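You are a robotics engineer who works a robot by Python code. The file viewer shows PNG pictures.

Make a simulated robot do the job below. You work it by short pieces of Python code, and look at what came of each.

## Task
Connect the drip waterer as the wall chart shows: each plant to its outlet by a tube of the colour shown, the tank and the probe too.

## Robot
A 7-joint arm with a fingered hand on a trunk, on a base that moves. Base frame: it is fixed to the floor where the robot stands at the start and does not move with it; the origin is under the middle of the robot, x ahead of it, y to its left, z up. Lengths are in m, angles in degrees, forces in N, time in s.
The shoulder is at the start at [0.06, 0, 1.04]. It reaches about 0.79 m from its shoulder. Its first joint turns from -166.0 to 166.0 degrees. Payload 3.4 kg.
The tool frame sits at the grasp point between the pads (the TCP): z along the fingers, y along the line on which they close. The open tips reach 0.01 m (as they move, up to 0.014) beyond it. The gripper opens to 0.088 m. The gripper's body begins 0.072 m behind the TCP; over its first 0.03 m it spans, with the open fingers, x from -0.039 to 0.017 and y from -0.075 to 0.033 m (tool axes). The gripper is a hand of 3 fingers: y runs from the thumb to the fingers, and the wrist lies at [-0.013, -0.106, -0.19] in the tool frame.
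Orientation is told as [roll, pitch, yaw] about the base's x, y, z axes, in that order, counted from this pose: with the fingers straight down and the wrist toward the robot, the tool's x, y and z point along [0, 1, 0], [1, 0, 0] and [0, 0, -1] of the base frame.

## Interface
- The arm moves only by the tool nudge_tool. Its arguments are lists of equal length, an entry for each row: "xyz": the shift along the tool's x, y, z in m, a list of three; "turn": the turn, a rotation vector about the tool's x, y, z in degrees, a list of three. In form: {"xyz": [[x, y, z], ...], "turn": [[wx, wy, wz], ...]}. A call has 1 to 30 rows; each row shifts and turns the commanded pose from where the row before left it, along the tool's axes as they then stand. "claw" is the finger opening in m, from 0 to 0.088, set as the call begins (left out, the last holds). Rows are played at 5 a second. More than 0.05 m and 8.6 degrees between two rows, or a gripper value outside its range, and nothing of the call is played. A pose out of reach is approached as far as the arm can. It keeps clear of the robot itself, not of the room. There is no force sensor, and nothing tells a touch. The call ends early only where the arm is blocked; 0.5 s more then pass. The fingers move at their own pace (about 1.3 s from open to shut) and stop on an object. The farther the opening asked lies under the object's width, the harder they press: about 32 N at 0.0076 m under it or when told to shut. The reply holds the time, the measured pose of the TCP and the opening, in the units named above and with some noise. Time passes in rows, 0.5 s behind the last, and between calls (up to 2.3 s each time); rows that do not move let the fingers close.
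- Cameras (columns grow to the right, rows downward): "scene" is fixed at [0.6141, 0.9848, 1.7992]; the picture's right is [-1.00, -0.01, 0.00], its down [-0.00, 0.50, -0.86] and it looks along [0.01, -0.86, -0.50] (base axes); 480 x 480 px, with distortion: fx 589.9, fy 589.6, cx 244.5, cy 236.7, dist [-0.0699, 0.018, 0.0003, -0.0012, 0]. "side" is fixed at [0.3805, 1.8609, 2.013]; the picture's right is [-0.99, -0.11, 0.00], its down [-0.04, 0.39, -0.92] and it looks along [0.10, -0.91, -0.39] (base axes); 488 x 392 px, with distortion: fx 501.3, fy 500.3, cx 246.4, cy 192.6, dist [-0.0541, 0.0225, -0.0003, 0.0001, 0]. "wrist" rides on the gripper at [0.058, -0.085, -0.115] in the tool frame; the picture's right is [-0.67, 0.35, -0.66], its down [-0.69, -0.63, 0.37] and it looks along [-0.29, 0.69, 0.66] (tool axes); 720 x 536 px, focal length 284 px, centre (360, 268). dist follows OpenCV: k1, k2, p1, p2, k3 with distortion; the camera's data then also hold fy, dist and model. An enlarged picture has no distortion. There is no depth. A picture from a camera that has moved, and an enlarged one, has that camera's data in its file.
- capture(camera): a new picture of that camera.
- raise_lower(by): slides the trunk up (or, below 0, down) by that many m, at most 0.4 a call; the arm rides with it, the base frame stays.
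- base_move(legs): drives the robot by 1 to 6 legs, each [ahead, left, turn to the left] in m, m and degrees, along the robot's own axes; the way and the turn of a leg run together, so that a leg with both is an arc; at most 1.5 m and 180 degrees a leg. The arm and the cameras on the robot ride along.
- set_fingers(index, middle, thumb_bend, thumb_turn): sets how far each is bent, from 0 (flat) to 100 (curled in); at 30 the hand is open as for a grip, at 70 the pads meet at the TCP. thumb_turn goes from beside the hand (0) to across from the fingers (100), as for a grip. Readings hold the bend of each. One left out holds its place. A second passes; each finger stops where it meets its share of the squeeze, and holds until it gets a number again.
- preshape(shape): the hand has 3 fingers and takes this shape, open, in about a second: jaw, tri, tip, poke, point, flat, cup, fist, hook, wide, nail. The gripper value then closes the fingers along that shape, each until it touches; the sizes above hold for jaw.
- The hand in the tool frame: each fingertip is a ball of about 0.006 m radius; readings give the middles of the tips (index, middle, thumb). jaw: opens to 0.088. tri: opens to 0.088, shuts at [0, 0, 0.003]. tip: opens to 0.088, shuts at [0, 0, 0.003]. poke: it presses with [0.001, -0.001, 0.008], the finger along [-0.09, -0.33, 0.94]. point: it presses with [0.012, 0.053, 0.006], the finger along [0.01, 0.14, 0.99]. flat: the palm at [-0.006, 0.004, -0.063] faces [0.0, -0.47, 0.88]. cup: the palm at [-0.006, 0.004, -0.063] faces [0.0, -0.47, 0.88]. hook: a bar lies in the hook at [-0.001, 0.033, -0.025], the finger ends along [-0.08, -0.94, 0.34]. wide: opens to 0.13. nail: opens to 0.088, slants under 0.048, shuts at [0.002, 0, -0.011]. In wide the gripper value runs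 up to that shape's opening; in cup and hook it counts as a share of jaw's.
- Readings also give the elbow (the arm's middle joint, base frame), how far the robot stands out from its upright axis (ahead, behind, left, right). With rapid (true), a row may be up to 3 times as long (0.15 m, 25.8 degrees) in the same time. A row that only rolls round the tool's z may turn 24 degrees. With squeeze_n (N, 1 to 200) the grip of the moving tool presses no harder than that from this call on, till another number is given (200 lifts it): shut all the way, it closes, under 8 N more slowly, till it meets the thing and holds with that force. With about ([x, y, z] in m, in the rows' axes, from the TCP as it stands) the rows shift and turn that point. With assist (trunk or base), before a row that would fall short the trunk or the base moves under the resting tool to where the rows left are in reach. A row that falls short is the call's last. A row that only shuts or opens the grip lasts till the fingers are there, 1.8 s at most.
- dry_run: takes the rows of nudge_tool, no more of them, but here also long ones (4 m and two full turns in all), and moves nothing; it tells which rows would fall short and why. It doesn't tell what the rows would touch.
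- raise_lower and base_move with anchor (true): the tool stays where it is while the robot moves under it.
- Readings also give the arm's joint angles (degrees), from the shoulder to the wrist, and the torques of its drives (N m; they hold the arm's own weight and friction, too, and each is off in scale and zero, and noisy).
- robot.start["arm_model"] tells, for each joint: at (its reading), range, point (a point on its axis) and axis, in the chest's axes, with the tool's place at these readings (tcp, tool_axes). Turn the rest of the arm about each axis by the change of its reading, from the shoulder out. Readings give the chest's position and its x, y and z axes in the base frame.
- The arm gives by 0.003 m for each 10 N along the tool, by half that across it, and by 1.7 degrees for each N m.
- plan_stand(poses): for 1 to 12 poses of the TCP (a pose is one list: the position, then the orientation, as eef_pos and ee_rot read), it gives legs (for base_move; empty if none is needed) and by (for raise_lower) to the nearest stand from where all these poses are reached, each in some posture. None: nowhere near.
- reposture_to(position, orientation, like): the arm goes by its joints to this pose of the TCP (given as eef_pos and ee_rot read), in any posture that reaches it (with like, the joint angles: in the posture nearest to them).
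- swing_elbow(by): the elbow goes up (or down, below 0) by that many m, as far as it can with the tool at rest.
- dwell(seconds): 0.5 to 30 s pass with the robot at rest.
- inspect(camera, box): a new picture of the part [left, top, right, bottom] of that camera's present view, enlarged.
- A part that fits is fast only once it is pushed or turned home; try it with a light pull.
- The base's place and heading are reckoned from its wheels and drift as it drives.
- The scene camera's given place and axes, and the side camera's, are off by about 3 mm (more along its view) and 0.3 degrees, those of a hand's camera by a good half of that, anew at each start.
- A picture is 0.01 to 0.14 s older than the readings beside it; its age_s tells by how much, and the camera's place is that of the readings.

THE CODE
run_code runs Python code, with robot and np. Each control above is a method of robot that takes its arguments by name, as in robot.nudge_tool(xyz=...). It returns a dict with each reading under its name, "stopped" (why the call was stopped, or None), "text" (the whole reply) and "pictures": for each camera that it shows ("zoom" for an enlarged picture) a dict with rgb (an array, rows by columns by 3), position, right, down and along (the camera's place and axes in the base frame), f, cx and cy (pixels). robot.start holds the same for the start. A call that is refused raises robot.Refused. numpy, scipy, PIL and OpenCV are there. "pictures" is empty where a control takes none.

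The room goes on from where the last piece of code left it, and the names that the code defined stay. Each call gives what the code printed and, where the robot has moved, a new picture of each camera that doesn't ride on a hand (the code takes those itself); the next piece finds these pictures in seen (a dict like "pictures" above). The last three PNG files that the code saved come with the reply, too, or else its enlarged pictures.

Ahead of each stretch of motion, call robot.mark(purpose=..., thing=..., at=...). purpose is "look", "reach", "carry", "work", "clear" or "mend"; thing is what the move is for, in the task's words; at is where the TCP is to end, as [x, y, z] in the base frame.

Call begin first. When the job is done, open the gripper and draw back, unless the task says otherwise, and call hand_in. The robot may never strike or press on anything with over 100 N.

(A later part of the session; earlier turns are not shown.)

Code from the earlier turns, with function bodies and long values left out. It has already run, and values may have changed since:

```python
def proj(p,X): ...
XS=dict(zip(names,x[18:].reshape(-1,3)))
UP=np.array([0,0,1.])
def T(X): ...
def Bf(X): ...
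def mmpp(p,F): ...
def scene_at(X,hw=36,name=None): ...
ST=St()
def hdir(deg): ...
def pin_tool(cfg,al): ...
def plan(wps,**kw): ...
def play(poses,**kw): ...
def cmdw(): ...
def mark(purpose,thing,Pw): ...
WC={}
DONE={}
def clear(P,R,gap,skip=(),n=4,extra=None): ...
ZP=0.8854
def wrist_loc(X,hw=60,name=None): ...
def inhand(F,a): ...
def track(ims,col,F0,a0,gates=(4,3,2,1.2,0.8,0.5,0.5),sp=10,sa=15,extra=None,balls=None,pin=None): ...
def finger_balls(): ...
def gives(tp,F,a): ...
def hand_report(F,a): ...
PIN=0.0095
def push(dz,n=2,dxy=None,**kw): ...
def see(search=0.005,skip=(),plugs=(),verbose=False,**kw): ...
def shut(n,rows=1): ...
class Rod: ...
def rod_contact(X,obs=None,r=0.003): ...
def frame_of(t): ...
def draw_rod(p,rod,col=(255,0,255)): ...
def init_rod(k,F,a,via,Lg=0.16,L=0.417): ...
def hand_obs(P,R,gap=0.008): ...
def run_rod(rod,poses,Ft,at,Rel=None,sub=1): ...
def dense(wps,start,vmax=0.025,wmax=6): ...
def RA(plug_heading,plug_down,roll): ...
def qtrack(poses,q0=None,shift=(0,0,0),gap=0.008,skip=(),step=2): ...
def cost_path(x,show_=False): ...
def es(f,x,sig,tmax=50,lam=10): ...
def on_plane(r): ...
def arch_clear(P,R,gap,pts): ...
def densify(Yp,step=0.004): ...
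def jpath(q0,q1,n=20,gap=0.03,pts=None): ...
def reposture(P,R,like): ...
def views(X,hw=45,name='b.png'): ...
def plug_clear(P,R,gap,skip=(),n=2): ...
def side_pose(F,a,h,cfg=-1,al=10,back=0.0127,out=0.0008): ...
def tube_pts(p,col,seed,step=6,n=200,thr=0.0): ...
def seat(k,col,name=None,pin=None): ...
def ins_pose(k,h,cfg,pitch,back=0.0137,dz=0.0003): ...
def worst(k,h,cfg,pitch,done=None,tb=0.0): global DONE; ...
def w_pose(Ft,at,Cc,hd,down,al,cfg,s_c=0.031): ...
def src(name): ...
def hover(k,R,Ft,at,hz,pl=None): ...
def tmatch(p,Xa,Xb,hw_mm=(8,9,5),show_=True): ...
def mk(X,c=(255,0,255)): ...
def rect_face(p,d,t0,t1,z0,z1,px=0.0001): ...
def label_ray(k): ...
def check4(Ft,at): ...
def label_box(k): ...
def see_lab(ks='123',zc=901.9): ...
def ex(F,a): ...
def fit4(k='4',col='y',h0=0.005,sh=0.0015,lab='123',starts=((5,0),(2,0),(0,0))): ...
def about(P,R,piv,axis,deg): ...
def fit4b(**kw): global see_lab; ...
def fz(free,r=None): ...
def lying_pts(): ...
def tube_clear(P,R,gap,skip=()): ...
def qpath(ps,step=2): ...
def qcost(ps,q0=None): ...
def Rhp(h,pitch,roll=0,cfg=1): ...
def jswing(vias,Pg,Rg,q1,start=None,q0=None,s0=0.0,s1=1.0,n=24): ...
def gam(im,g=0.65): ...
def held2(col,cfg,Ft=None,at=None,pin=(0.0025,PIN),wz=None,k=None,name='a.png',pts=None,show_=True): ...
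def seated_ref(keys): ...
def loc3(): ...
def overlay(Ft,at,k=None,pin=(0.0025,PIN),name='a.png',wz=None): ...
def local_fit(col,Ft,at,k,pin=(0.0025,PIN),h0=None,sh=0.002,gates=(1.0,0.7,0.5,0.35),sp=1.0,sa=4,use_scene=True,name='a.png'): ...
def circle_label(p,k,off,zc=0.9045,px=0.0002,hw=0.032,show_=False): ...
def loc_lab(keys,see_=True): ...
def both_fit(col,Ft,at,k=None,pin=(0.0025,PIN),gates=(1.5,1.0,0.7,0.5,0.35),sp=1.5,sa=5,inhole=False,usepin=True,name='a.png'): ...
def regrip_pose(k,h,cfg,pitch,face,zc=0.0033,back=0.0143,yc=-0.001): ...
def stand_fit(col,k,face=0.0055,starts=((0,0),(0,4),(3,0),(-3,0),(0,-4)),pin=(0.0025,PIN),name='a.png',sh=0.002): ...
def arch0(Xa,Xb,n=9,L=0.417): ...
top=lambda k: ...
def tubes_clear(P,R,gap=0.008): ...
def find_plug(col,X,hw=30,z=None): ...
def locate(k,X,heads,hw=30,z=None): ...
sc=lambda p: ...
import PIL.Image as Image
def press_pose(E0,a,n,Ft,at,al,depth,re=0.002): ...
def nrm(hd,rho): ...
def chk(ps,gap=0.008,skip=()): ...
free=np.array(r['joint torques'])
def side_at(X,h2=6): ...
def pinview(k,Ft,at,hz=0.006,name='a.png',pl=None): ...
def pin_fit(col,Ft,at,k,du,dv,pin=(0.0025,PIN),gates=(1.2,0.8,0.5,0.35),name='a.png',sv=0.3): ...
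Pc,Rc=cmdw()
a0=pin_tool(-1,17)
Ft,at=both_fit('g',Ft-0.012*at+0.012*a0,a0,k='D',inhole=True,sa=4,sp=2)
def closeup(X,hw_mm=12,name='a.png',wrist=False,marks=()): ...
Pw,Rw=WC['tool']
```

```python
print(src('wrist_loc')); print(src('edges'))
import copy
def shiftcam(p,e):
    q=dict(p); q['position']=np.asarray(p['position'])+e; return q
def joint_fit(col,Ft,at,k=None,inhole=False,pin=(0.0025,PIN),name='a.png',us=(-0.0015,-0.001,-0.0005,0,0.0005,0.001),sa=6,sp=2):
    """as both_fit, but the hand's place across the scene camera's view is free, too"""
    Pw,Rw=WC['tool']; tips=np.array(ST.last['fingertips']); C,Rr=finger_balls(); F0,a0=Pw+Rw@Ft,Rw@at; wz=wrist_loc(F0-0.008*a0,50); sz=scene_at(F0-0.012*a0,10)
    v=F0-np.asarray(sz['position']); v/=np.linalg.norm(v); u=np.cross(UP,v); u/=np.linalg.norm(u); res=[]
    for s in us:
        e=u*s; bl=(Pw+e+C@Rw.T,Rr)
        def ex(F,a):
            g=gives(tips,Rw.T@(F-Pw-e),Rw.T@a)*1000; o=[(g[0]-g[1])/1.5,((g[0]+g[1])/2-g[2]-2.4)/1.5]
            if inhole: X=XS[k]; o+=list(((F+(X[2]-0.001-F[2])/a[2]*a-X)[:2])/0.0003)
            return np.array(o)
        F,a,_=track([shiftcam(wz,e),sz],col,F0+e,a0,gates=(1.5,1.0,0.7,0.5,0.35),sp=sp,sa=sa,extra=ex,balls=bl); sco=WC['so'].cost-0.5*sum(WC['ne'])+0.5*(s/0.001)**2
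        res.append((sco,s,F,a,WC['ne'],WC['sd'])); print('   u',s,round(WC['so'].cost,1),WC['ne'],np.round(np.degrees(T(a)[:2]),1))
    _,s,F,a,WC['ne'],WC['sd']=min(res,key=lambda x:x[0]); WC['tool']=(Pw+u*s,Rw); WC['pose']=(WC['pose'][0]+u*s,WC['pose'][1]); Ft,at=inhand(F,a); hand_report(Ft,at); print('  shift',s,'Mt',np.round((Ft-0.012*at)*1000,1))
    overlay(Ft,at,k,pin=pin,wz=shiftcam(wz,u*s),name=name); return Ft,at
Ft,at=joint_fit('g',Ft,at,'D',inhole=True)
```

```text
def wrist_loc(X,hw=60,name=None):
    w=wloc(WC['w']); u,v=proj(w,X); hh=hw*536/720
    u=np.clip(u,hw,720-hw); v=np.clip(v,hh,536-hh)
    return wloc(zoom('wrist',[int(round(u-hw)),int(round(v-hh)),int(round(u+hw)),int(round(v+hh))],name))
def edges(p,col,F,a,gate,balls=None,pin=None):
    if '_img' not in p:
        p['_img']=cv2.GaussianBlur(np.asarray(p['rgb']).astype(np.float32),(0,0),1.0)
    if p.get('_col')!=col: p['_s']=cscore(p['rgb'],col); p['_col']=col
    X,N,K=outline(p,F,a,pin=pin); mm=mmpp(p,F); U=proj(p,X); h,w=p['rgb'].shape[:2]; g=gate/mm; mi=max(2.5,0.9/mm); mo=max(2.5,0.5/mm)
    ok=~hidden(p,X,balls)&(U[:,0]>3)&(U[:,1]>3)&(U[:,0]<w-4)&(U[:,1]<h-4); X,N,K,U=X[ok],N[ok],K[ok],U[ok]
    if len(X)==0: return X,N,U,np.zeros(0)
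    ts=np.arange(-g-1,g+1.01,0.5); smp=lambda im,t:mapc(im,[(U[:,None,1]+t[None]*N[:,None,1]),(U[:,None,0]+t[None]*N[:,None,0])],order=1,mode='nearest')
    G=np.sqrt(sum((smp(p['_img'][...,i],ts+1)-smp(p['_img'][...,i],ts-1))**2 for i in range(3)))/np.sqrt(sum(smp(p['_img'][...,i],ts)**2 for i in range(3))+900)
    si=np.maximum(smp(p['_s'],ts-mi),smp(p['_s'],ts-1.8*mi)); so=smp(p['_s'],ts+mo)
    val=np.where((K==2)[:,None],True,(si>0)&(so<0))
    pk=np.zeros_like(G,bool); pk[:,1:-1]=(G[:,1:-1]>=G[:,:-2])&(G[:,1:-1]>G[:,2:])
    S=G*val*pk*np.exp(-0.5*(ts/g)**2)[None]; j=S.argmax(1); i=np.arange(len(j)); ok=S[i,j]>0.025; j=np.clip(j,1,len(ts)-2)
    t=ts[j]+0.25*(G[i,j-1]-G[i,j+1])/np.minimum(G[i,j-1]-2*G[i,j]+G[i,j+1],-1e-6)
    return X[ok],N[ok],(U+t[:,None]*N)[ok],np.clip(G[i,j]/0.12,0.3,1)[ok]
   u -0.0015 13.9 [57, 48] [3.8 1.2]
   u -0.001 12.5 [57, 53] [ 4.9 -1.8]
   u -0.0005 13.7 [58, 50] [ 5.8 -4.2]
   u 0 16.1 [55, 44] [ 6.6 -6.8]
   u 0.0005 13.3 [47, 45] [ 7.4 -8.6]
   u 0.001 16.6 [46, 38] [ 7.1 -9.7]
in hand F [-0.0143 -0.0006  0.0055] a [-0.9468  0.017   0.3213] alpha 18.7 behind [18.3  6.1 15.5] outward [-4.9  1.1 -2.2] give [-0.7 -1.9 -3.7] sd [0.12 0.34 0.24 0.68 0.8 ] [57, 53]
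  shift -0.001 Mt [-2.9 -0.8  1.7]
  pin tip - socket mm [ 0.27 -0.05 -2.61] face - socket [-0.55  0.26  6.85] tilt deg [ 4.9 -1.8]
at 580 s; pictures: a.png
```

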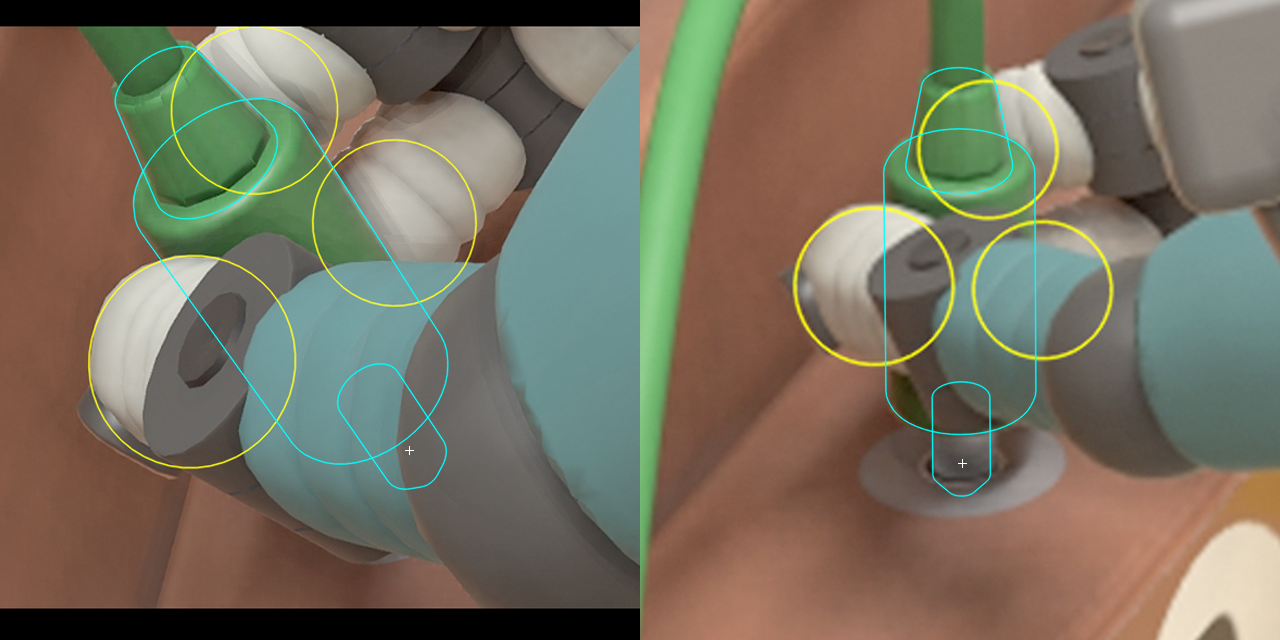

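```python
Pc,Rc=cmdw(); Pw,Rw=WC['tool']; a_=Rw@at; ax=np.cross(a_,-UP); ang=np.degrees(np.arcsin(np.linalg.norm(ax)))*0.9
P2,R2=about(Pw,Rw,XS['D']-0.001*UP,ax,ang); print(ang,tubes_clear(P2,R2),clear(P2,R2,0.008))
P2c=P2+(Pc-Pw)+Bf([-0.0017,0.0007,0]); R2c=(Rc@Rw.T)@R2
r=play(plan([(P2c,R2c,3),(P2c-UP*0.0015,R2c,1)]),claw=0.0,squeeze_n=15); print(fz(free))
see()
Ft,at=joint_fit('g',Ft,at,'D',inhole=True,us=(-0.001,-0.0005,0,0.0005))
```

```text
4.756065798358088 [('g3', 'cam', np.float64(-2.6)), ('y2', 'itip', np.float64(33.2)), ('y1', 'cam', np.float64(26.5))] [('mtip-ledge', 6.3), ('mid-ledge', 6.8), ('ttip-box', 11.4), ('ttip-pots', 12.4)]
t 581.0 stopped None TCP(dtz) [ 0.9819 -0.264   0.9525] off cmd mm [-0.9 -0.8  2.2] deg [-0.1 -0.2 -0.2] gap 0.0061
  q [21.6, 81.3, 37.3, 30.0, 57.6, -46.3, -3.4] tq [-0.52, -9.78, 1.96, -3.11, 0.17, 0.57, -0.21] elbow [ 0.521  -0.0789  1.0568] tips [[0.0042, 0.0093, 0.0034], [-0.0087, 0.0099, 0.0025], [-0.0001, -0.0087, 0.0024]] [67.0, 66.0, 67.0, 100.0]
[-5.8  0.9  6.8]
loc ['6', '7', '8', 'PR'] cost 0.3 tool-reading mm [-1.   1.8 -1.1] tool-cmd [-2.   0.9  1.1] sd [0.69 0.78 0.86] rot [-0.01  0.01 -0.02]
   u -0.001 10.6 [52, 49] [2.6 3.3]
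   u -0.0005 13.7 [54, 65] [2.5 2. ]
   u 0 13.4 [53, 55] [ 4.2 -0.8]
   u 0.0005 8.6 [50, 41] [ 4.2 -3.1]
in hand F [-0.015  -0.0005  0.0062] a [-0.9396 -0.0308  0.341 ] alpha 19.9 behind [19.3  7.6 15.1] outward [-3.9  1.4 -1.5] give [-2.5 -2.2 -4.5] sd [0.13 0.36 0.27 0.85 0.84] [54, 65]
  shift -0.0005 Mt [-3.8 -0.2  2.1]
  pin tip - socket mm [ 0.06  0.04 -4.35] face - socket [-0.35 -0.29  5.14] tilt deg [2.5 2. ]
at 581 s; pictures: scene, side, a.png
```

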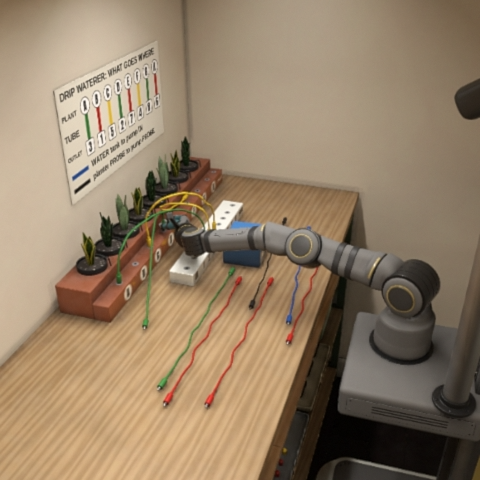

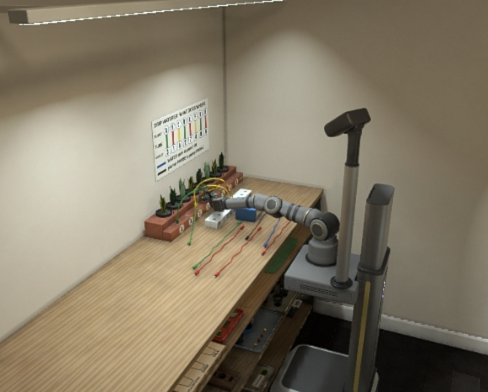

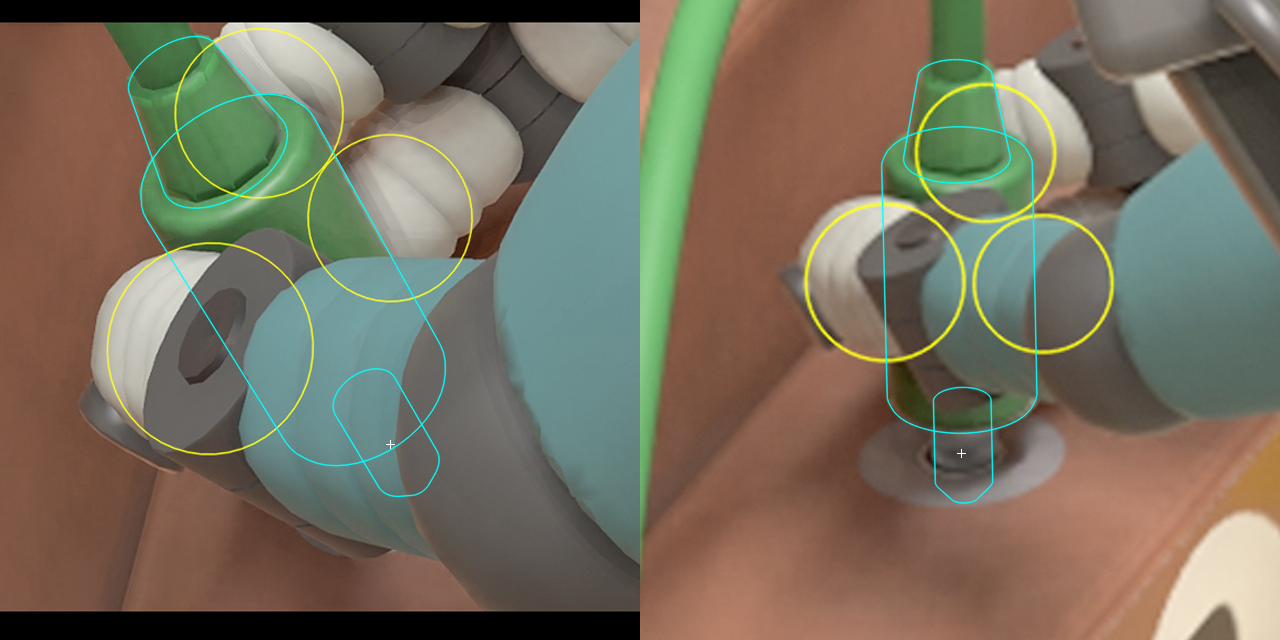

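```python
Pc,Rc=cmdw(); Pw,Rw=WC['tool']
# unload first, then open a little and square up
Pu=Pc+Bf([-0.0008,0,0.003])
r=play(plan([(Pu,Rc,1)])); print(fz(free))
P2,R2=regrip_pose('D',-13,-1,12,0.0055); print(clear(P2,R2,0.017),T(P2-Pw))
foff=Bf([-0.0010,0.0008,-0.0022])
r=play(plan([(Pu,Rc,2),(P2-foff,(Rc@Rw.T)@R2,3)]),claw=0.017,squeeze_n=7); free=np.array(r['joint torques'])
see()
Ft,at=stand_fit('g','D',face=0.0055)
```

```text
t 581.6 stopped None TCP(dtz) [ 0.9818 -0.264   0.9528] off cmd mm [-0.3 -0.8 -0.5] deg [-0.1 -0.1 -0.2] gap 0.0061
  q [21.8, 80.9, 37.3, 30.7, 57.6, -46.4, -3.3] tq [0.13, -12.19, 2.01, -4.14, -0.09, 0.24, -0.05] elbow [ 0.5197 -0.0819  1.0579] tips [[0.0042, 0.0093, 0.0034], [-0.0087, 0.0099, 0.0025], [-0.0001, -0.0087, 0.0024]] [67.0, 66.0, 67.0, 100.0]
[-3.8  1.   3.7]
[('mid-ledge', 6.7), ('mtip-ledge', 6.9), ('flange-pump', 9.5), ('ttip-box', 12.6)] [-0.0012  0.0004  0.0011]
t 584.2 stopped None TCP(dtz) [ 0.9811 -0.2629  0.9545] off cmd mm [ 0.9  0.  -0.2] deg [ 0.3  0.2 -0.2] gap 0.015
  q [22.2, 80.0, 33.7, 35.5, 50.4, -47.5, 9.7] tq [0.55, -13.89, 1.6, -5.67, -0.5, -0.26, 0.05] elbow [ 0.5187 -0.0848  1.062 ] tips [[0.0052, 0.0141, 0.0042], [-0.0089, 0.0144, 0.004], [0.0002, -0.0153, 0.0029]] [62.0, 62.0, 63.0, 100.0]
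loc ['6', '7', '8'] cost 0.5 tool-reading mm [-1.5  2.3 -1.4] tool-cmd [-0.6  2.3 -1.6] sd [0.69 0.9  0.84] rot [-0.01  0.03 -0.02]
in hand F [-0.0158 -0.0006  0.0063] a [-0.9508  0.1161  0.2873] alpha 16.8 behind [18.9  5.5 17.9] outward [-4.1  0.2 -1.4] give [ 5.   3.3 -0.6] sd [0.12 0.36 0.25 0.68 1.16] [73, 52]
  cost 11.0 MEAN OFFSET -1.68 when shut -0.94 behind [21.3  7.5 16.8] y of middle -2.0
  pin tip - socket mm [ 0.68  0.07 -3.12] face - socket [0.22 1.25 6.29] tilt deg [ 2.8 -7.1]
at 584 s; pictures: scene, side, a.png
```

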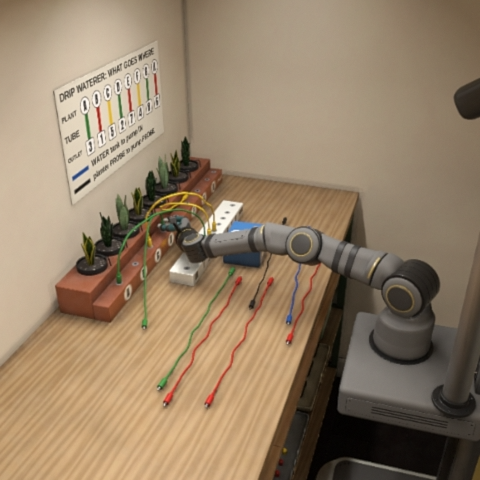

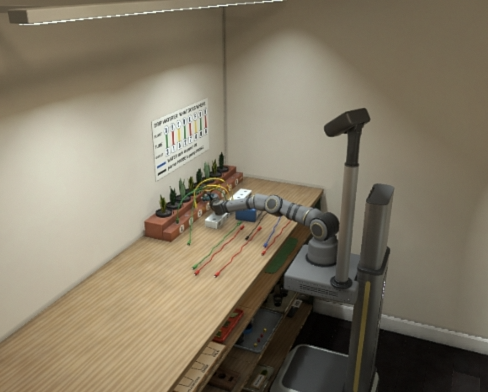

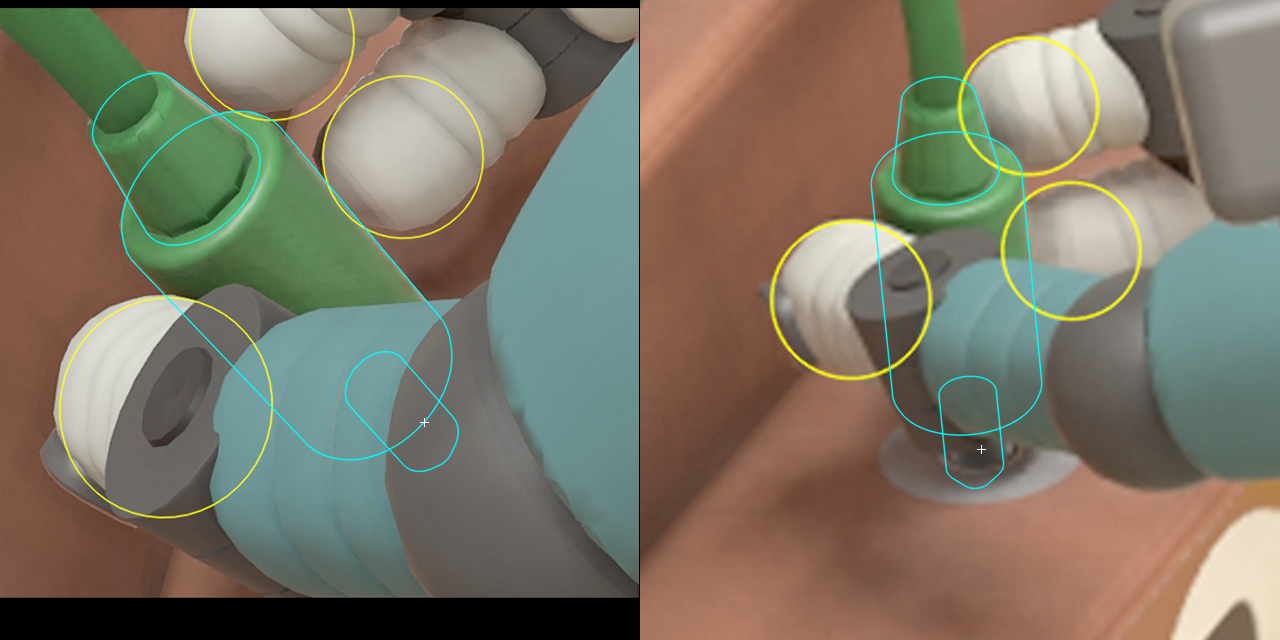

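```python
Pc,Rc=cmdw()
r=play(plan([(Pc-hdir(-13)*0.0012+hdir(-103)*0.0005,Rc,1)]))
r=shut(7); r=shut(16); print(fz(free))
see()
Pw,Rw=WC['tool']; a0=Bf([0.06,-0.02,-1]); a0/=np.linalg.norm(a0); Ft,at=inhand(XS['D']-0.007*a0-0.001*UP,a0)
Ft,at=joint_fit('g',Ft,at,'D',inhole=True,us=(-0.001,-0.0005,0,0.0005))
```

```text
t 585.2 stopped None TCP(dtz) [ 0.9798 -0.2622  0.953 ] off cmd mm [ 0.8  1.  -1.7] deg [ 0.3  0.2 -0.2] gap 0.015
  q [22.6, 79.3, 33.6, 36.9, 50.1, -47.9, 10.4] tq [0.49, -13.79, 1.53, -5.9, -0.5, -0.31, 0.07] elbow [ 0.5189 -0.0872  1.0639] tips [[0.0052, 0.0141, 0.0042], [-0.0089, 0.0144, 0.004], [0.0002, -0.0153, 0.0029]] [62.0, 62.0, 63.0, 100.0]
t 586.4 stopped None TCP(dtz) [ 0.9797 -0.2621  0.9531] off cmd mm [ 0.8  1.1 -1.6] deg [ 0.4  0.2 -0.4] gap 0.0074
  q [22.6, 79.3, 33.6, 36.9, 50.1, -47.9, 10.5] tq [0.73, -13.36, 1.74, -6.53, -0.43, -0.29, -0.01] elbow [ 0.5189 -0.0872  1.0639] tips [[0.0063, 0.0083, 0.0045], [-0.0089, 0.0097, 0.0041], [0.0002, -0.0114, 0.0024]] [67.0, 66.0, 65.0, 100.0]
t 587.1 stopped None TCP(dtz) [ 0.9796 -0.2624  0.9534] off cmd mm [ 0.7  0.7 -1.3] deg [ 0.4  0.2 -0.4] gap 0.0059
  q [22.6, 79.3, 33.6, 36.9, 50.1, -47.9, 10.5] tq [0.39, -13.59, 1.72, -5.58, -0.44, -0.26, 0.06] elbow [ 0.5212 -0.0876  1.0661] tips [[0.0041, 0.0078, 0.0043], [-0.0086, 0.0098, 0.0027], [-0.0003, -0.0116, 0.003]] [67.0, 67.0, 66.0, 100.0]
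[ 0.7 -0.5  0.2]
loc ['6', '7', '8', 'F', 'PR', 'G', 'H'] cost 1.4 tool-reading mm [-2.   0.9 -0.6] tool-cmd [-1.3  1.6 -1.8] sd [0.3  0.27 0.37] rot [ 0.03 -0.06 -0.06]
   u -0.001 8.1 [49, 30] [ 6.2 -2.8]
   u -0.0005 10.0 [43, 42] [ 4.5 -3.2]
   u 0 11.0 [52, 56] [ 5.2 -5. ]
   u 0.0005 8.9 [49, 51] [ 5.9 -6.5]
in hand F [-0.0158 -0.0009  0.0072] a [-0.9453  0.0681  0.319 ] alpha 18.6 behind [19.2  7.6 16.8] outward [-3.6  2.  -1. ] give [-1.8 -1.  -3.7] sd [0.11 0.31 0.21 0.49 0.75] [52, 56]
  shift 0 Mt [-4.5 -1.8  3.4]
  pin tip - socket mm [ 0.1  -0.44 -3.62] face - socket [-0.77  0.39  5.8 ] tilt deg [ 5.2 -5. ]
at 587 s; pictures: scene, side, a.png
```

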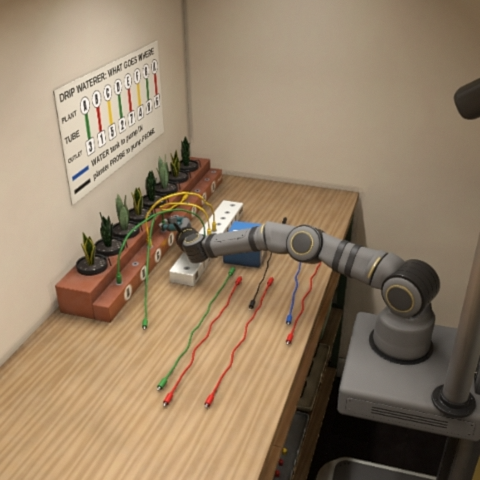

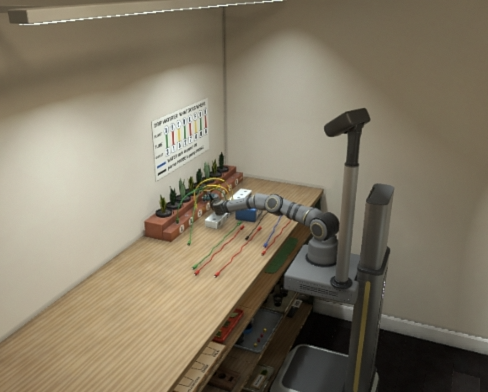

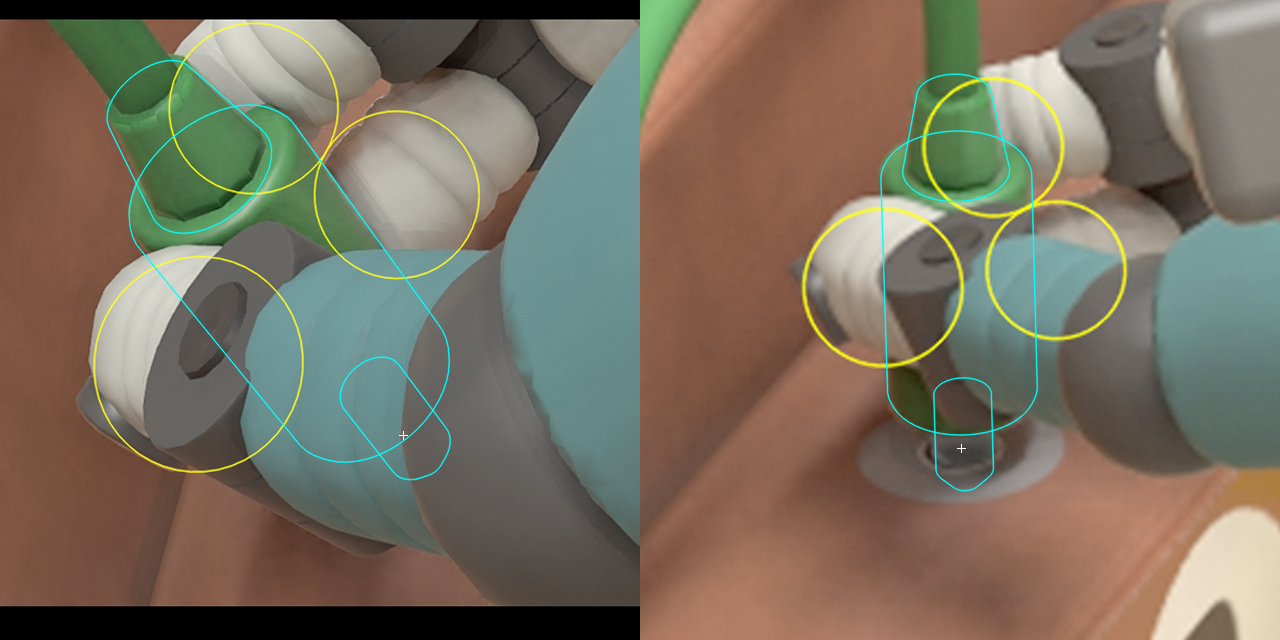

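```python
def upright(k,at,frac=0.85,depth=0.002):
    Pc,Rc=cmdw(); Pw,Rw=WC['tool']; a_=Rw@at; ax=np.cross(a_,-UP); ang=np.degrees(np.arcsin(np.linalg.norm(ax)))*frac
    P2,R2=about(Pw,Rw,XS[k]-depth*UP,ax,ang); print('turn',round(ang,1),[(a,b,float(c)) for a,b,c in tubes_clear(P2,R2)],clear(P2-UP*0.006,R2,0.008)); return P2+(Pc-Pw),(Rc@Rw.T)@R2
P2c,R2c=upright('D',at)
r=play(plan([(P2c-UP*0.001,R2c,3),(P2c-UP*0.009,R2c,4)]),claw=0.0,squeeze_n=25); print(fz(free))
see()
Ft,at=joint_fit('g',Ft,at,'D',inhole=True,us=(-0.001,-0.0005,0,0.0005))
```

```text
turn 6.2 [('g3', 'cam', -7.3), ('y2', 'itip', 33.2), ('y1', 'cam', 24.7)] [('mid-ledge', 0.6), ('mtip-ledge', 0.8), ('ttip-ledge', 9.8), ('thumb-ledge', 13.0)]
t 589.3 stopped None TCP(dtz) [ 0.9805 -0.2652  0.9512] off cmd mm [-0.4 -0.2  5.3] deg [-0.4 -0.1 -0. ] gap 0.0045
  q [22.8, 80.1, 37.3, 32.8, 57.7, -45.9, -0.5] tq [-0.57, -6.7, 1.52, -0.54, 0.6, 0.52, -0.43] elbow [ 0.5182 -0.0859  1.0608] tips [[0.0067, 0.008, 0.0046], [-0.0089, 0.0093, 0.0029], [0.0024, -0.0098, 0.0021]] [67.0, 68.0, 66.0, 100.0]
[-3.9 -0.3 10.5]
loc ['E', '6', '7', '8', 'F', 'PR'] cost 1.0 tool-reading mm [-2.3  1.2 -1.1] tool-cmd [-2.8  1.   4.2] sd [0.21 0.26 0.27] rot [-0.08 -0.03  0.04]
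   u -0.001 7.4 [42, 38] [5.  3.2]
   u -0.0005 11.8 [42, 59] [2.9 4. ]
   u 0 13.3 [44, 64] [3.5 1.8]
   u 0.0005 16.2 [45, 62] [ 4.3 -0.5]
in hand F [-0.0141 -0.0017  0.0075] a [-0.939   0.0076  0.3437] alpha 20.1 behind [20.5  6.4 17.4] outward [-4.5  2.5 -0.7] give [-1.7 -1.2 -5.3] sd [0.1  0.32 0.24 0.69 0.85] [44, 64]
  shift 0 Mt [-2.9 -1.8  3.3]
  pin tip - socket mm [-0.02 -0.09 -5.  ] face - socket [-0.59 -0.39  4.48] tilt deg [3.5 1.8]
at 589 s; pictures: scene, side, a.png
```

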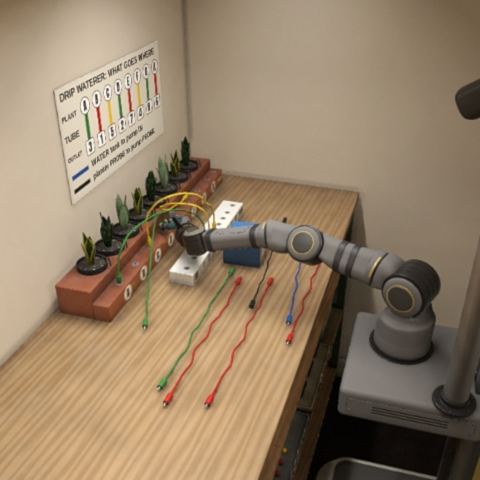

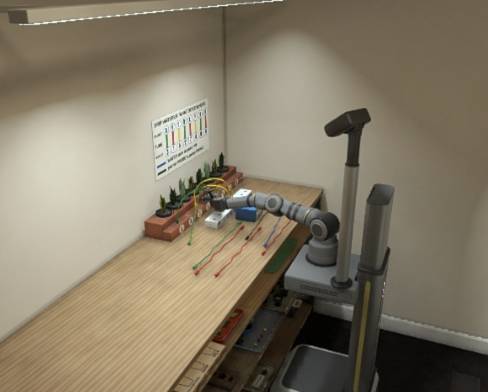

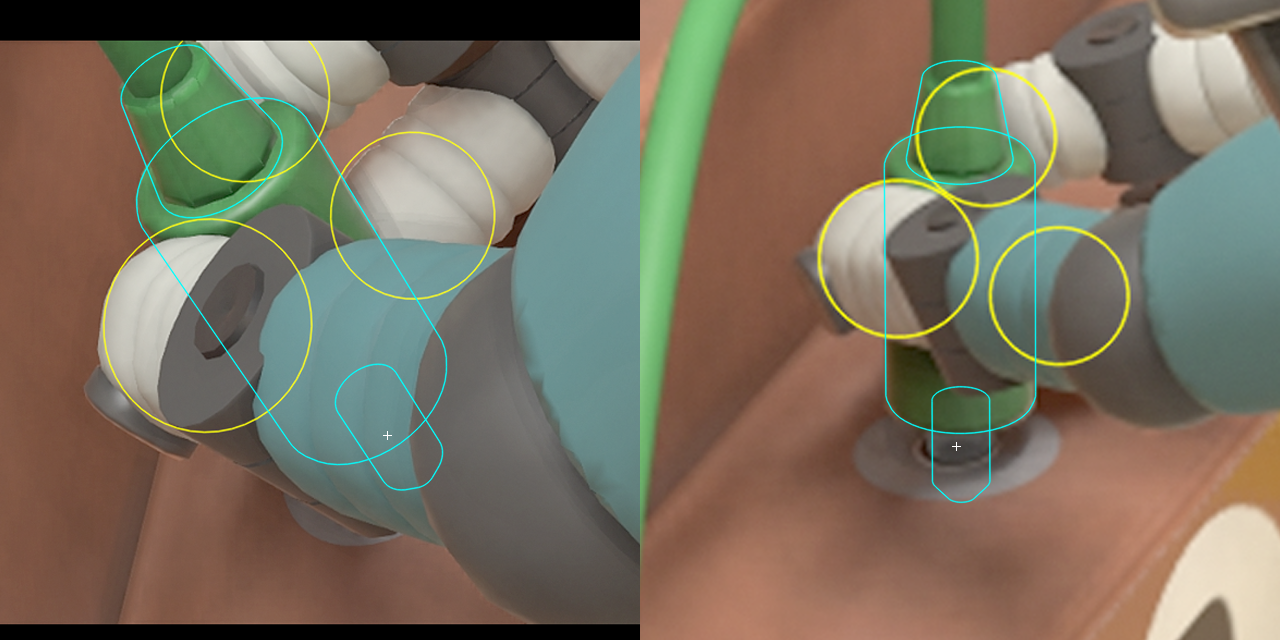

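```python
r=push(0.005,n=2); print(fz(free))
see()
Ft,at=joint_fit('g',Ft,at,'D',inhole=True,us=(-0.0005,0,0.0005))
```

```text
t 590.1 stopped None TCP(dtz) [ 0.9803 -0.2651  0.9495] off cmd mm [-0.5 -0.1  8.6] deg [-0.4 -0.3 -0.2] gap 0.0046
  q [22.6, 80.7, 37.1, 32.1, 57.4, -45.8, -0.3] tq [-0.3, -2.86, 1.16, 2.24, 1.12, 0.6, -0.56] elbow [ 0.5204 -0.0845  1.061 ] tips [[0.0067, 0.008, 0.0046], [-0.0081, 0.0073, 0.0035], [0.003, -0.01, 0.0012]] [67.0, 68.0, 66.0, 100.0]
[-4.4  0.3 15.4]
loc ['E', '6', '7', '8'] cost 0.4 tool-reading mm [-2.2  0.8 -1.2] tool-cmd [-2.8  0.6  7.4] sd [0.25 0.37 0.32] rot [-0.04  0.01  0.03]
   u -0.0005 11.4 [44, 60] [2.9 5.1]
   u 0 14.3 [47, 66] [3.5 3. ]
   u 0.0005 14.9 [49, 61] [4.2 1.1]
in hand F [-0.0131 -0.0021  0.0071] a [-0.9413 -0.0129  0.3374] alpha 19.7 behind [19.6  6.  17. ] outward [-4.3  1.7  0.1] give [-1.7 -3.  -5.2] sd [0.11 0.32 0.23 0.72 0.88] [47, 66]
  shift 0 Mt [-1.8 -2.   3.1]
  pin tip - socket mm [ 0.05  0.05 -5.7 ] face - socket [-0.52 -0.45  3.77] tilt deg [3.5 3. ]
at 590 s; pictures: scene, side, a.png
```

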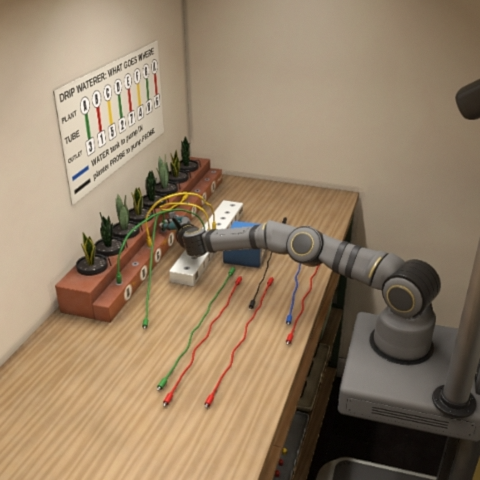

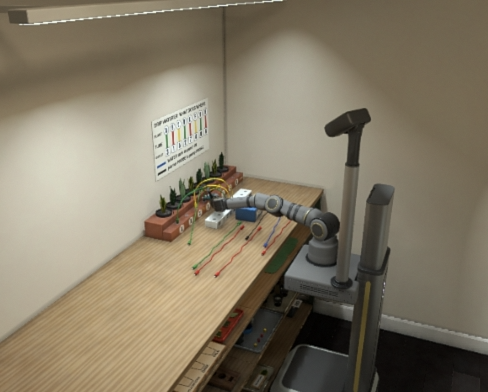

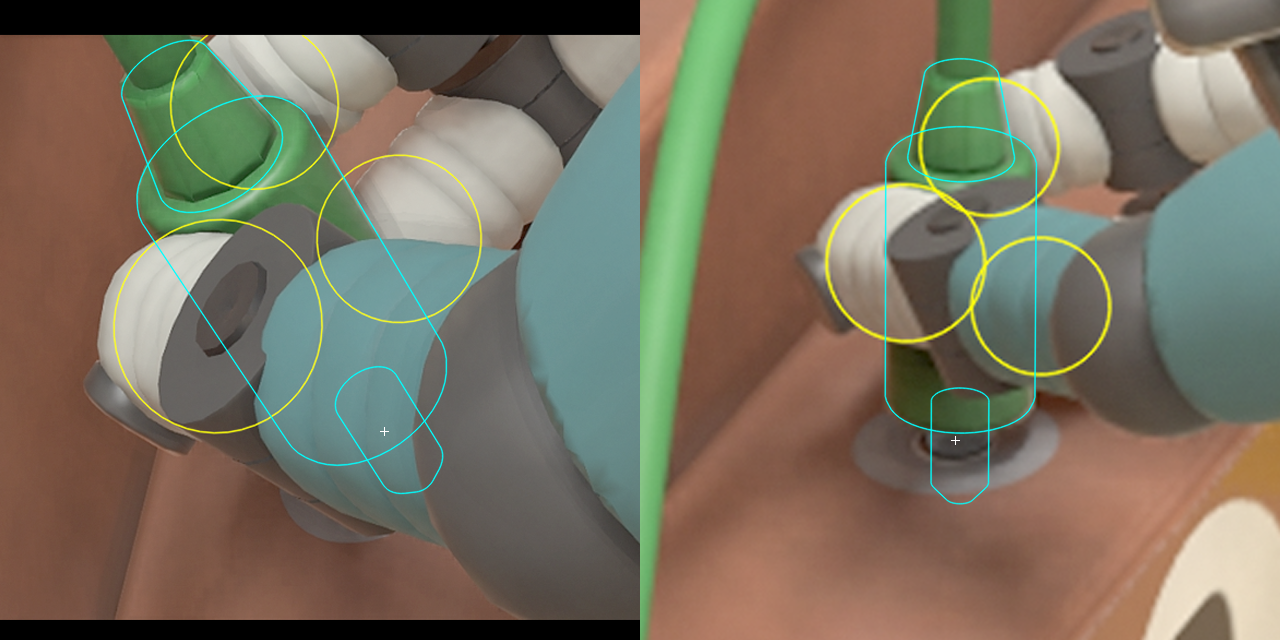

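```python
r=push(0.0035,n=2,dxy=Bf([0.0012,0.0008,0])); print(fz(free))
see()
Ft,at=joint_fit('g',Ft,at,'D',inhole=True,us=(-0.0005,0,0.0005))
```

```text
t 591.2 stopped None TCP(dtz) [ 0.9809 -0.2645  0.945 ] off cmd mm [-1.2 -0.3  7.6] deg [-0.4 -0.3 -0.2] gap 0.0043
  q [22.0, 81.8, 37.1, 30.5, 57.5, -45.5, -0.6] tq [-0.24, -3.0, 1.25, 3.29, 1.17, 0.55, -0.53] elbow [ 0.5213 -0.0823  1.0517] tips [[0.0067, 0.008, 0.0046], [-0.0081, 0.0073, 0.0035], [0.002, -0.01, 0.0025]] [67.0, 68.0, 67.0, 100.0]
[-3.7 -0.1 15.4]
loc ['E', '6', '7', '8', 'F', 'PR'] cost 0.8 tool-reading mm [-2.3  0.5 -0.4] tool-cmd [-3.4  0.2  7.2] sd [0.2  0.26 0.26] rot [-0.08 -0.   -0.05]
   u -0.0005 12.9 [50, 63] [1.  5.8]
   u 0 9.0 [51, 64] [2.7 3.6]
   u 0.0005 14.3 [53, 67] [2.4 1.4]
in hand F [-0.0133 -0.0022  0.0072] a [-0.9468 -0.0205  0.3212] alpha 18.7 behind [19.9  6.3 15.8] outward [-3.9  1.9 -0.4] give [-2.  -3.  -5.2] sd [0.1  0.27 0.18 0.82 0.7 ] [51, 64]
  shift 0 Mt [-1.9 -1.9  3.4]
  pin tip - socket mm [ 0.54  0.52 -9.54] face - socket [ 0.1  -0.07 -0.07] tilt deg [2.7 3.6]
at 591 s; pictures: scene, side, a.png
```

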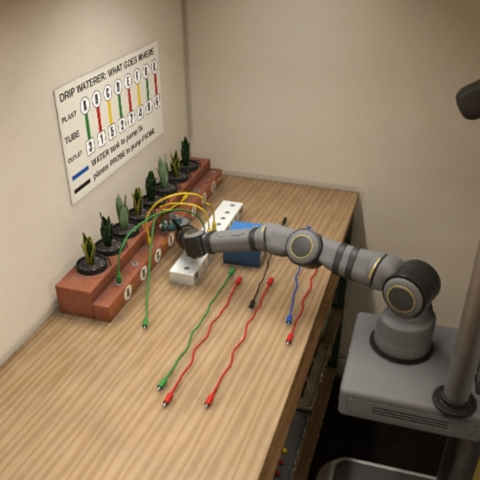

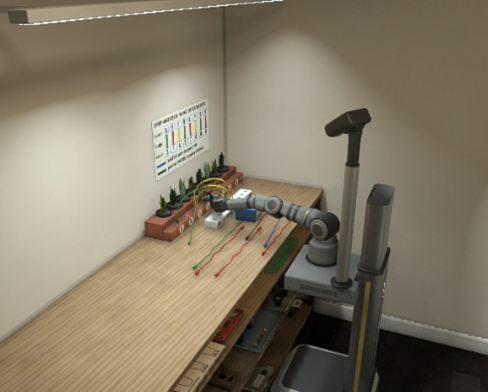

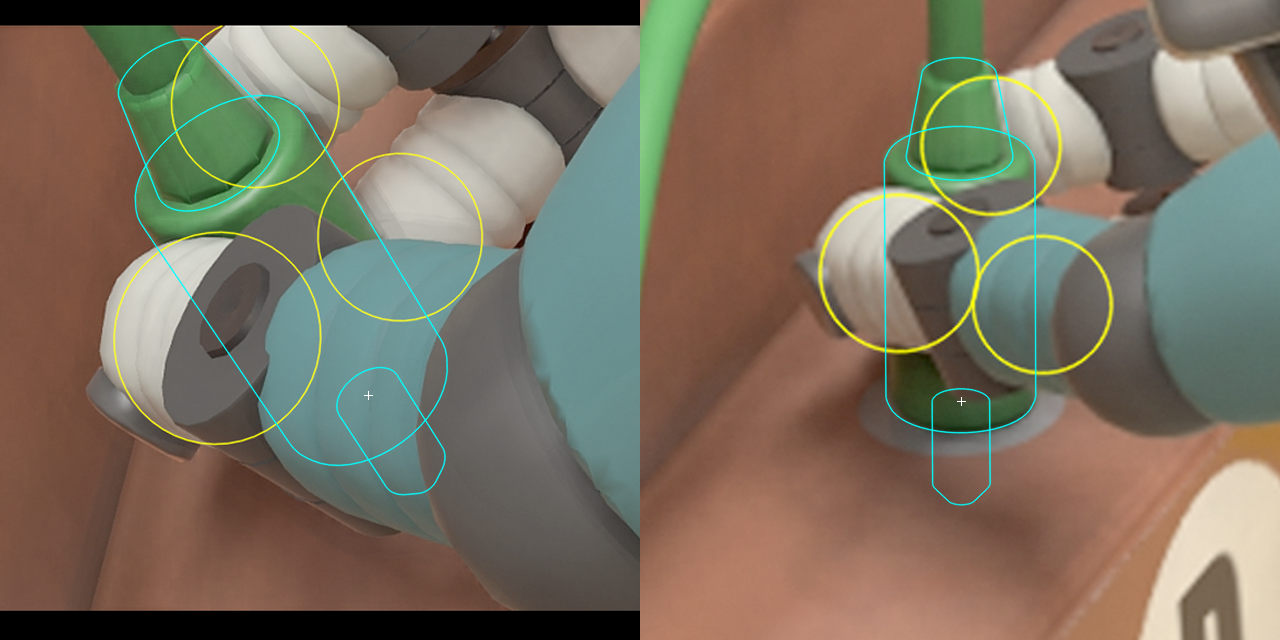

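```python
r=push(-0.0125,n=3,dxy=Bf([-0.0012,-0.0003,0])); print(fz(free))
see()
Ft,at=joint_fit('g',Ft,at,'D',inhole=True,us=(-0.0005,0,0.0005))
im=locate('g1a',Bf([0.885,0.13,ZP]),[80,95,110,125],hw=30); Image.fromarray(np.asarray(im)).save('b.png')
```

```text
t 592.3 stopped None TCP(dtz) [ 0.9816 -0.2628  0.9495] off cmd mm [ 0.7  1.7 -0.4] deg [ 0.1  0.1 -0.1] gap 0.0044
  q [22.7, 80.1, 37.4, 32.9, 58.1, -46.0, -0.9] tq [1.08, -13.94, 1.73, -6.47, -0.45, -0.35, -0.03] elbow [ 0.5189 -0.0835  1.0596] tips [[0.0067, 0.008, 0.0046], [-0.0086, 0.0097, 0.0028], [-0.0004, -0.0097, 0.0017]] [68.0, 67.0, 67.0, 100.0]
[-0.2  0.7  0.3]
loc ['E', '6', '8'] cost 1.4 tool-reading mm [-2.3  0.5 -2.8] tool-cmd [-1.6  2.3 -3.2] sd [0.25 0.38 0.33] rot [-0.09 -0.12 -0.05]
   u -0.0005 10.9 [47, 67] [ 1.8 -0.1]
   u 0 12.0 [47, 66] [ 1.9 -2.6]
   u 0.0005 14.4 [48, 61] [ 2.5 -4.5]
in hand F [-0.0154 -0.0003  0.0082] a [-0.9423  0.0511  0.3309] alpha 19.4 behind [21.6  7.7 16.8] outward [-3.9  2.9  1.2] give [-2.3 -1.7 -4.7] sd [0.09 0.27 0.18 0.76 0.74] [47, 67]
  shift -0.0005 Mt [-4.1 -1.   4.3]
  pin tip - socket mm [ 0.36 -0.13 -9.98] face - socket [ 0.07 -0.11 -0.48] tilt deg [ 1.8 -0.1]
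g1a [0.8721 0.1144 0.8854] yaw 108.8 pitch 0.2 [116] 16.4
at 592 s; pictures: scene, side, a.png, b.png
```

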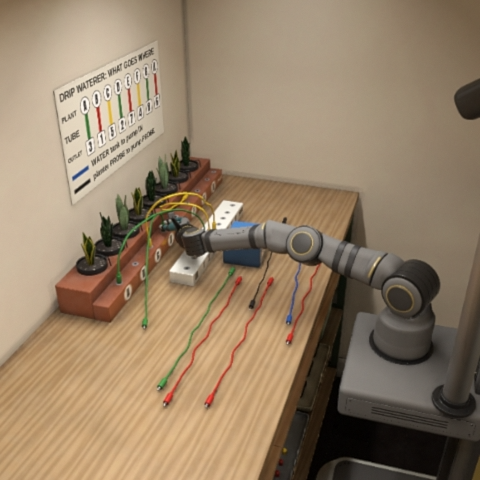

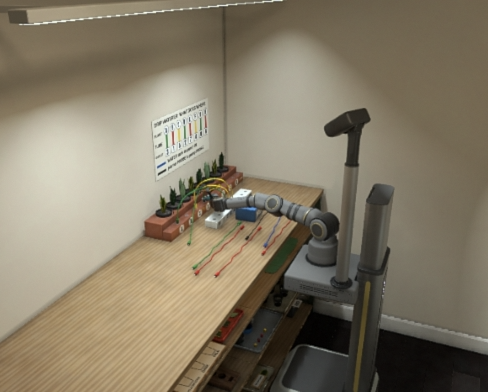

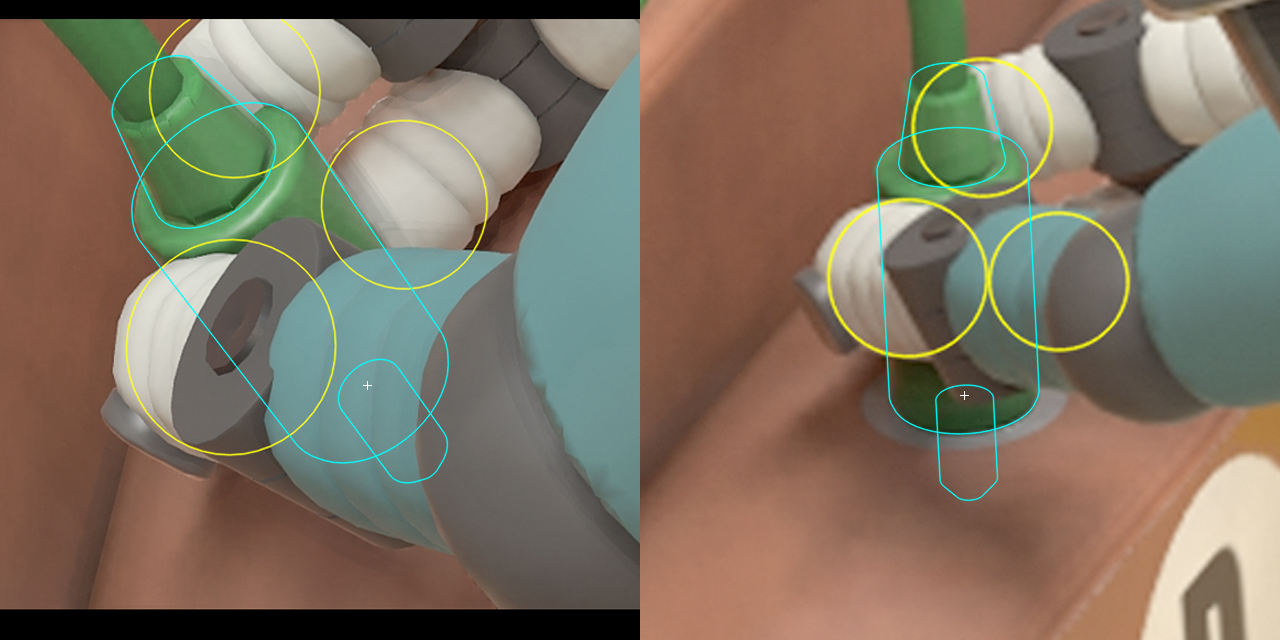

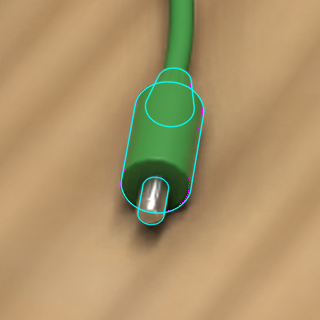

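```python
r=push(-0.003,n=1); print(fz(free))
mark('clear','green tube plug in plant D',Bf([0.89,-0.17,0.968]))
r=push(0.0028,n=1); 
Pc,Rc=cmdw(); r=play(plan([(Pc,Rc,1.0)]),claw=0.024,squeeze_n=7)
DONE['D']='g'
see(); im=seat('D','g'); Image.fromarray(np.asarray(im)).save('a.png')
print(src('tubefit')); views(Bf([0.93,-0.1,0.96]),70)
```

```text
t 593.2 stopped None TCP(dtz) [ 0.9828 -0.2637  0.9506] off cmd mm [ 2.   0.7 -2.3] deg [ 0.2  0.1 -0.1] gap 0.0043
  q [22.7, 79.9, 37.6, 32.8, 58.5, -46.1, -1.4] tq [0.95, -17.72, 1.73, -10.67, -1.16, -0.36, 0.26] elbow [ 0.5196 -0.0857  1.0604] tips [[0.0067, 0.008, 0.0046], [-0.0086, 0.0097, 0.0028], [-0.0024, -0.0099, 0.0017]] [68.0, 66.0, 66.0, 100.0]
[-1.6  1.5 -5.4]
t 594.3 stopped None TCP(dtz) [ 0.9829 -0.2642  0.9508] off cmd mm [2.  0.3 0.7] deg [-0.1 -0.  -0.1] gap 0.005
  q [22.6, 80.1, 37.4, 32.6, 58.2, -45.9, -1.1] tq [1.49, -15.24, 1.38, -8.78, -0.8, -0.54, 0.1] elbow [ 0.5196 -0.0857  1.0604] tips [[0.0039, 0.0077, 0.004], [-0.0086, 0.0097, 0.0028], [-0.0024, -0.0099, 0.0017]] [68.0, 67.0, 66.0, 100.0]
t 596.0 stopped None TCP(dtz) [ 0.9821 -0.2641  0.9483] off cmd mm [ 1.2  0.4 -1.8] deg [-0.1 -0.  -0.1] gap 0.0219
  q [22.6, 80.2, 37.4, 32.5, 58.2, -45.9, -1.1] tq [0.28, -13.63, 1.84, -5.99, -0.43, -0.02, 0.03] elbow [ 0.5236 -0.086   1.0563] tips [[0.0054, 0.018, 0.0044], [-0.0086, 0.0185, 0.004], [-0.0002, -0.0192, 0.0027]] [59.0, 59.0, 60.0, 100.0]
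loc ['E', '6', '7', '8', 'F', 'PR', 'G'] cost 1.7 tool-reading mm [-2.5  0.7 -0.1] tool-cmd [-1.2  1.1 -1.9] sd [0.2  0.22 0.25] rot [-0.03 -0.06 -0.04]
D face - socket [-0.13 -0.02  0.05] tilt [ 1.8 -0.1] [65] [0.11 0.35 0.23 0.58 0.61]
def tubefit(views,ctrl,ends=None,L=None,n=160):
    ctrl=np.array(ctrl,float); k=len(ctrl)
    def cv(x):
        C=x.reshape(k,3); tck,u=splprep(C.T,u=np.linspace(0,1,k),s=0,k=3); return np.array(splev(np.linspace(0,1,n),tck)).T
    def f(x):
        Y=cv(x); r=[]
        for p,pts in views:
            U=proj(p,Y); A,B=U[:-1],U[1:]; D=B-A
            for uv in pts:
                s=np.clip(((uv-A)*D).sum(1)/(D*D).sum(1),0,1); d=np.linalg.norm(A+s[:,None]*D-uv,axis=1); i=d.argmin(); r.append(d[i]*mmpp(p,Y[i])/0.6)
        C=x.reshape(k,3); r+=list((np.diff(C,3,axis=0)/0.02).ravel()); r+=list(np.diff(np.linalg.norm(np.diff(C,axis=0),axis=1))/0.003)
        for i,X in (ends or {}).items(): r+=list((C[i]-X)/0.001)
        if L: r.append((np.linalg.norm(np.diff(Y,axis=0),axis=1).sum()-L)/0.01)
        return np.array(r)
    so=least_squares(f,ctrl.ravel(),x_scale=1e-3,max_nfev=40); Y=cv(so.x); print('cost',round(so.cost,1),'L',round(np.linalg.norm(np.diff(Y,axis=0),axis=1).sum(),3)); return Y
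at 596 s; pictures: scene, side, a.png, b.png
```

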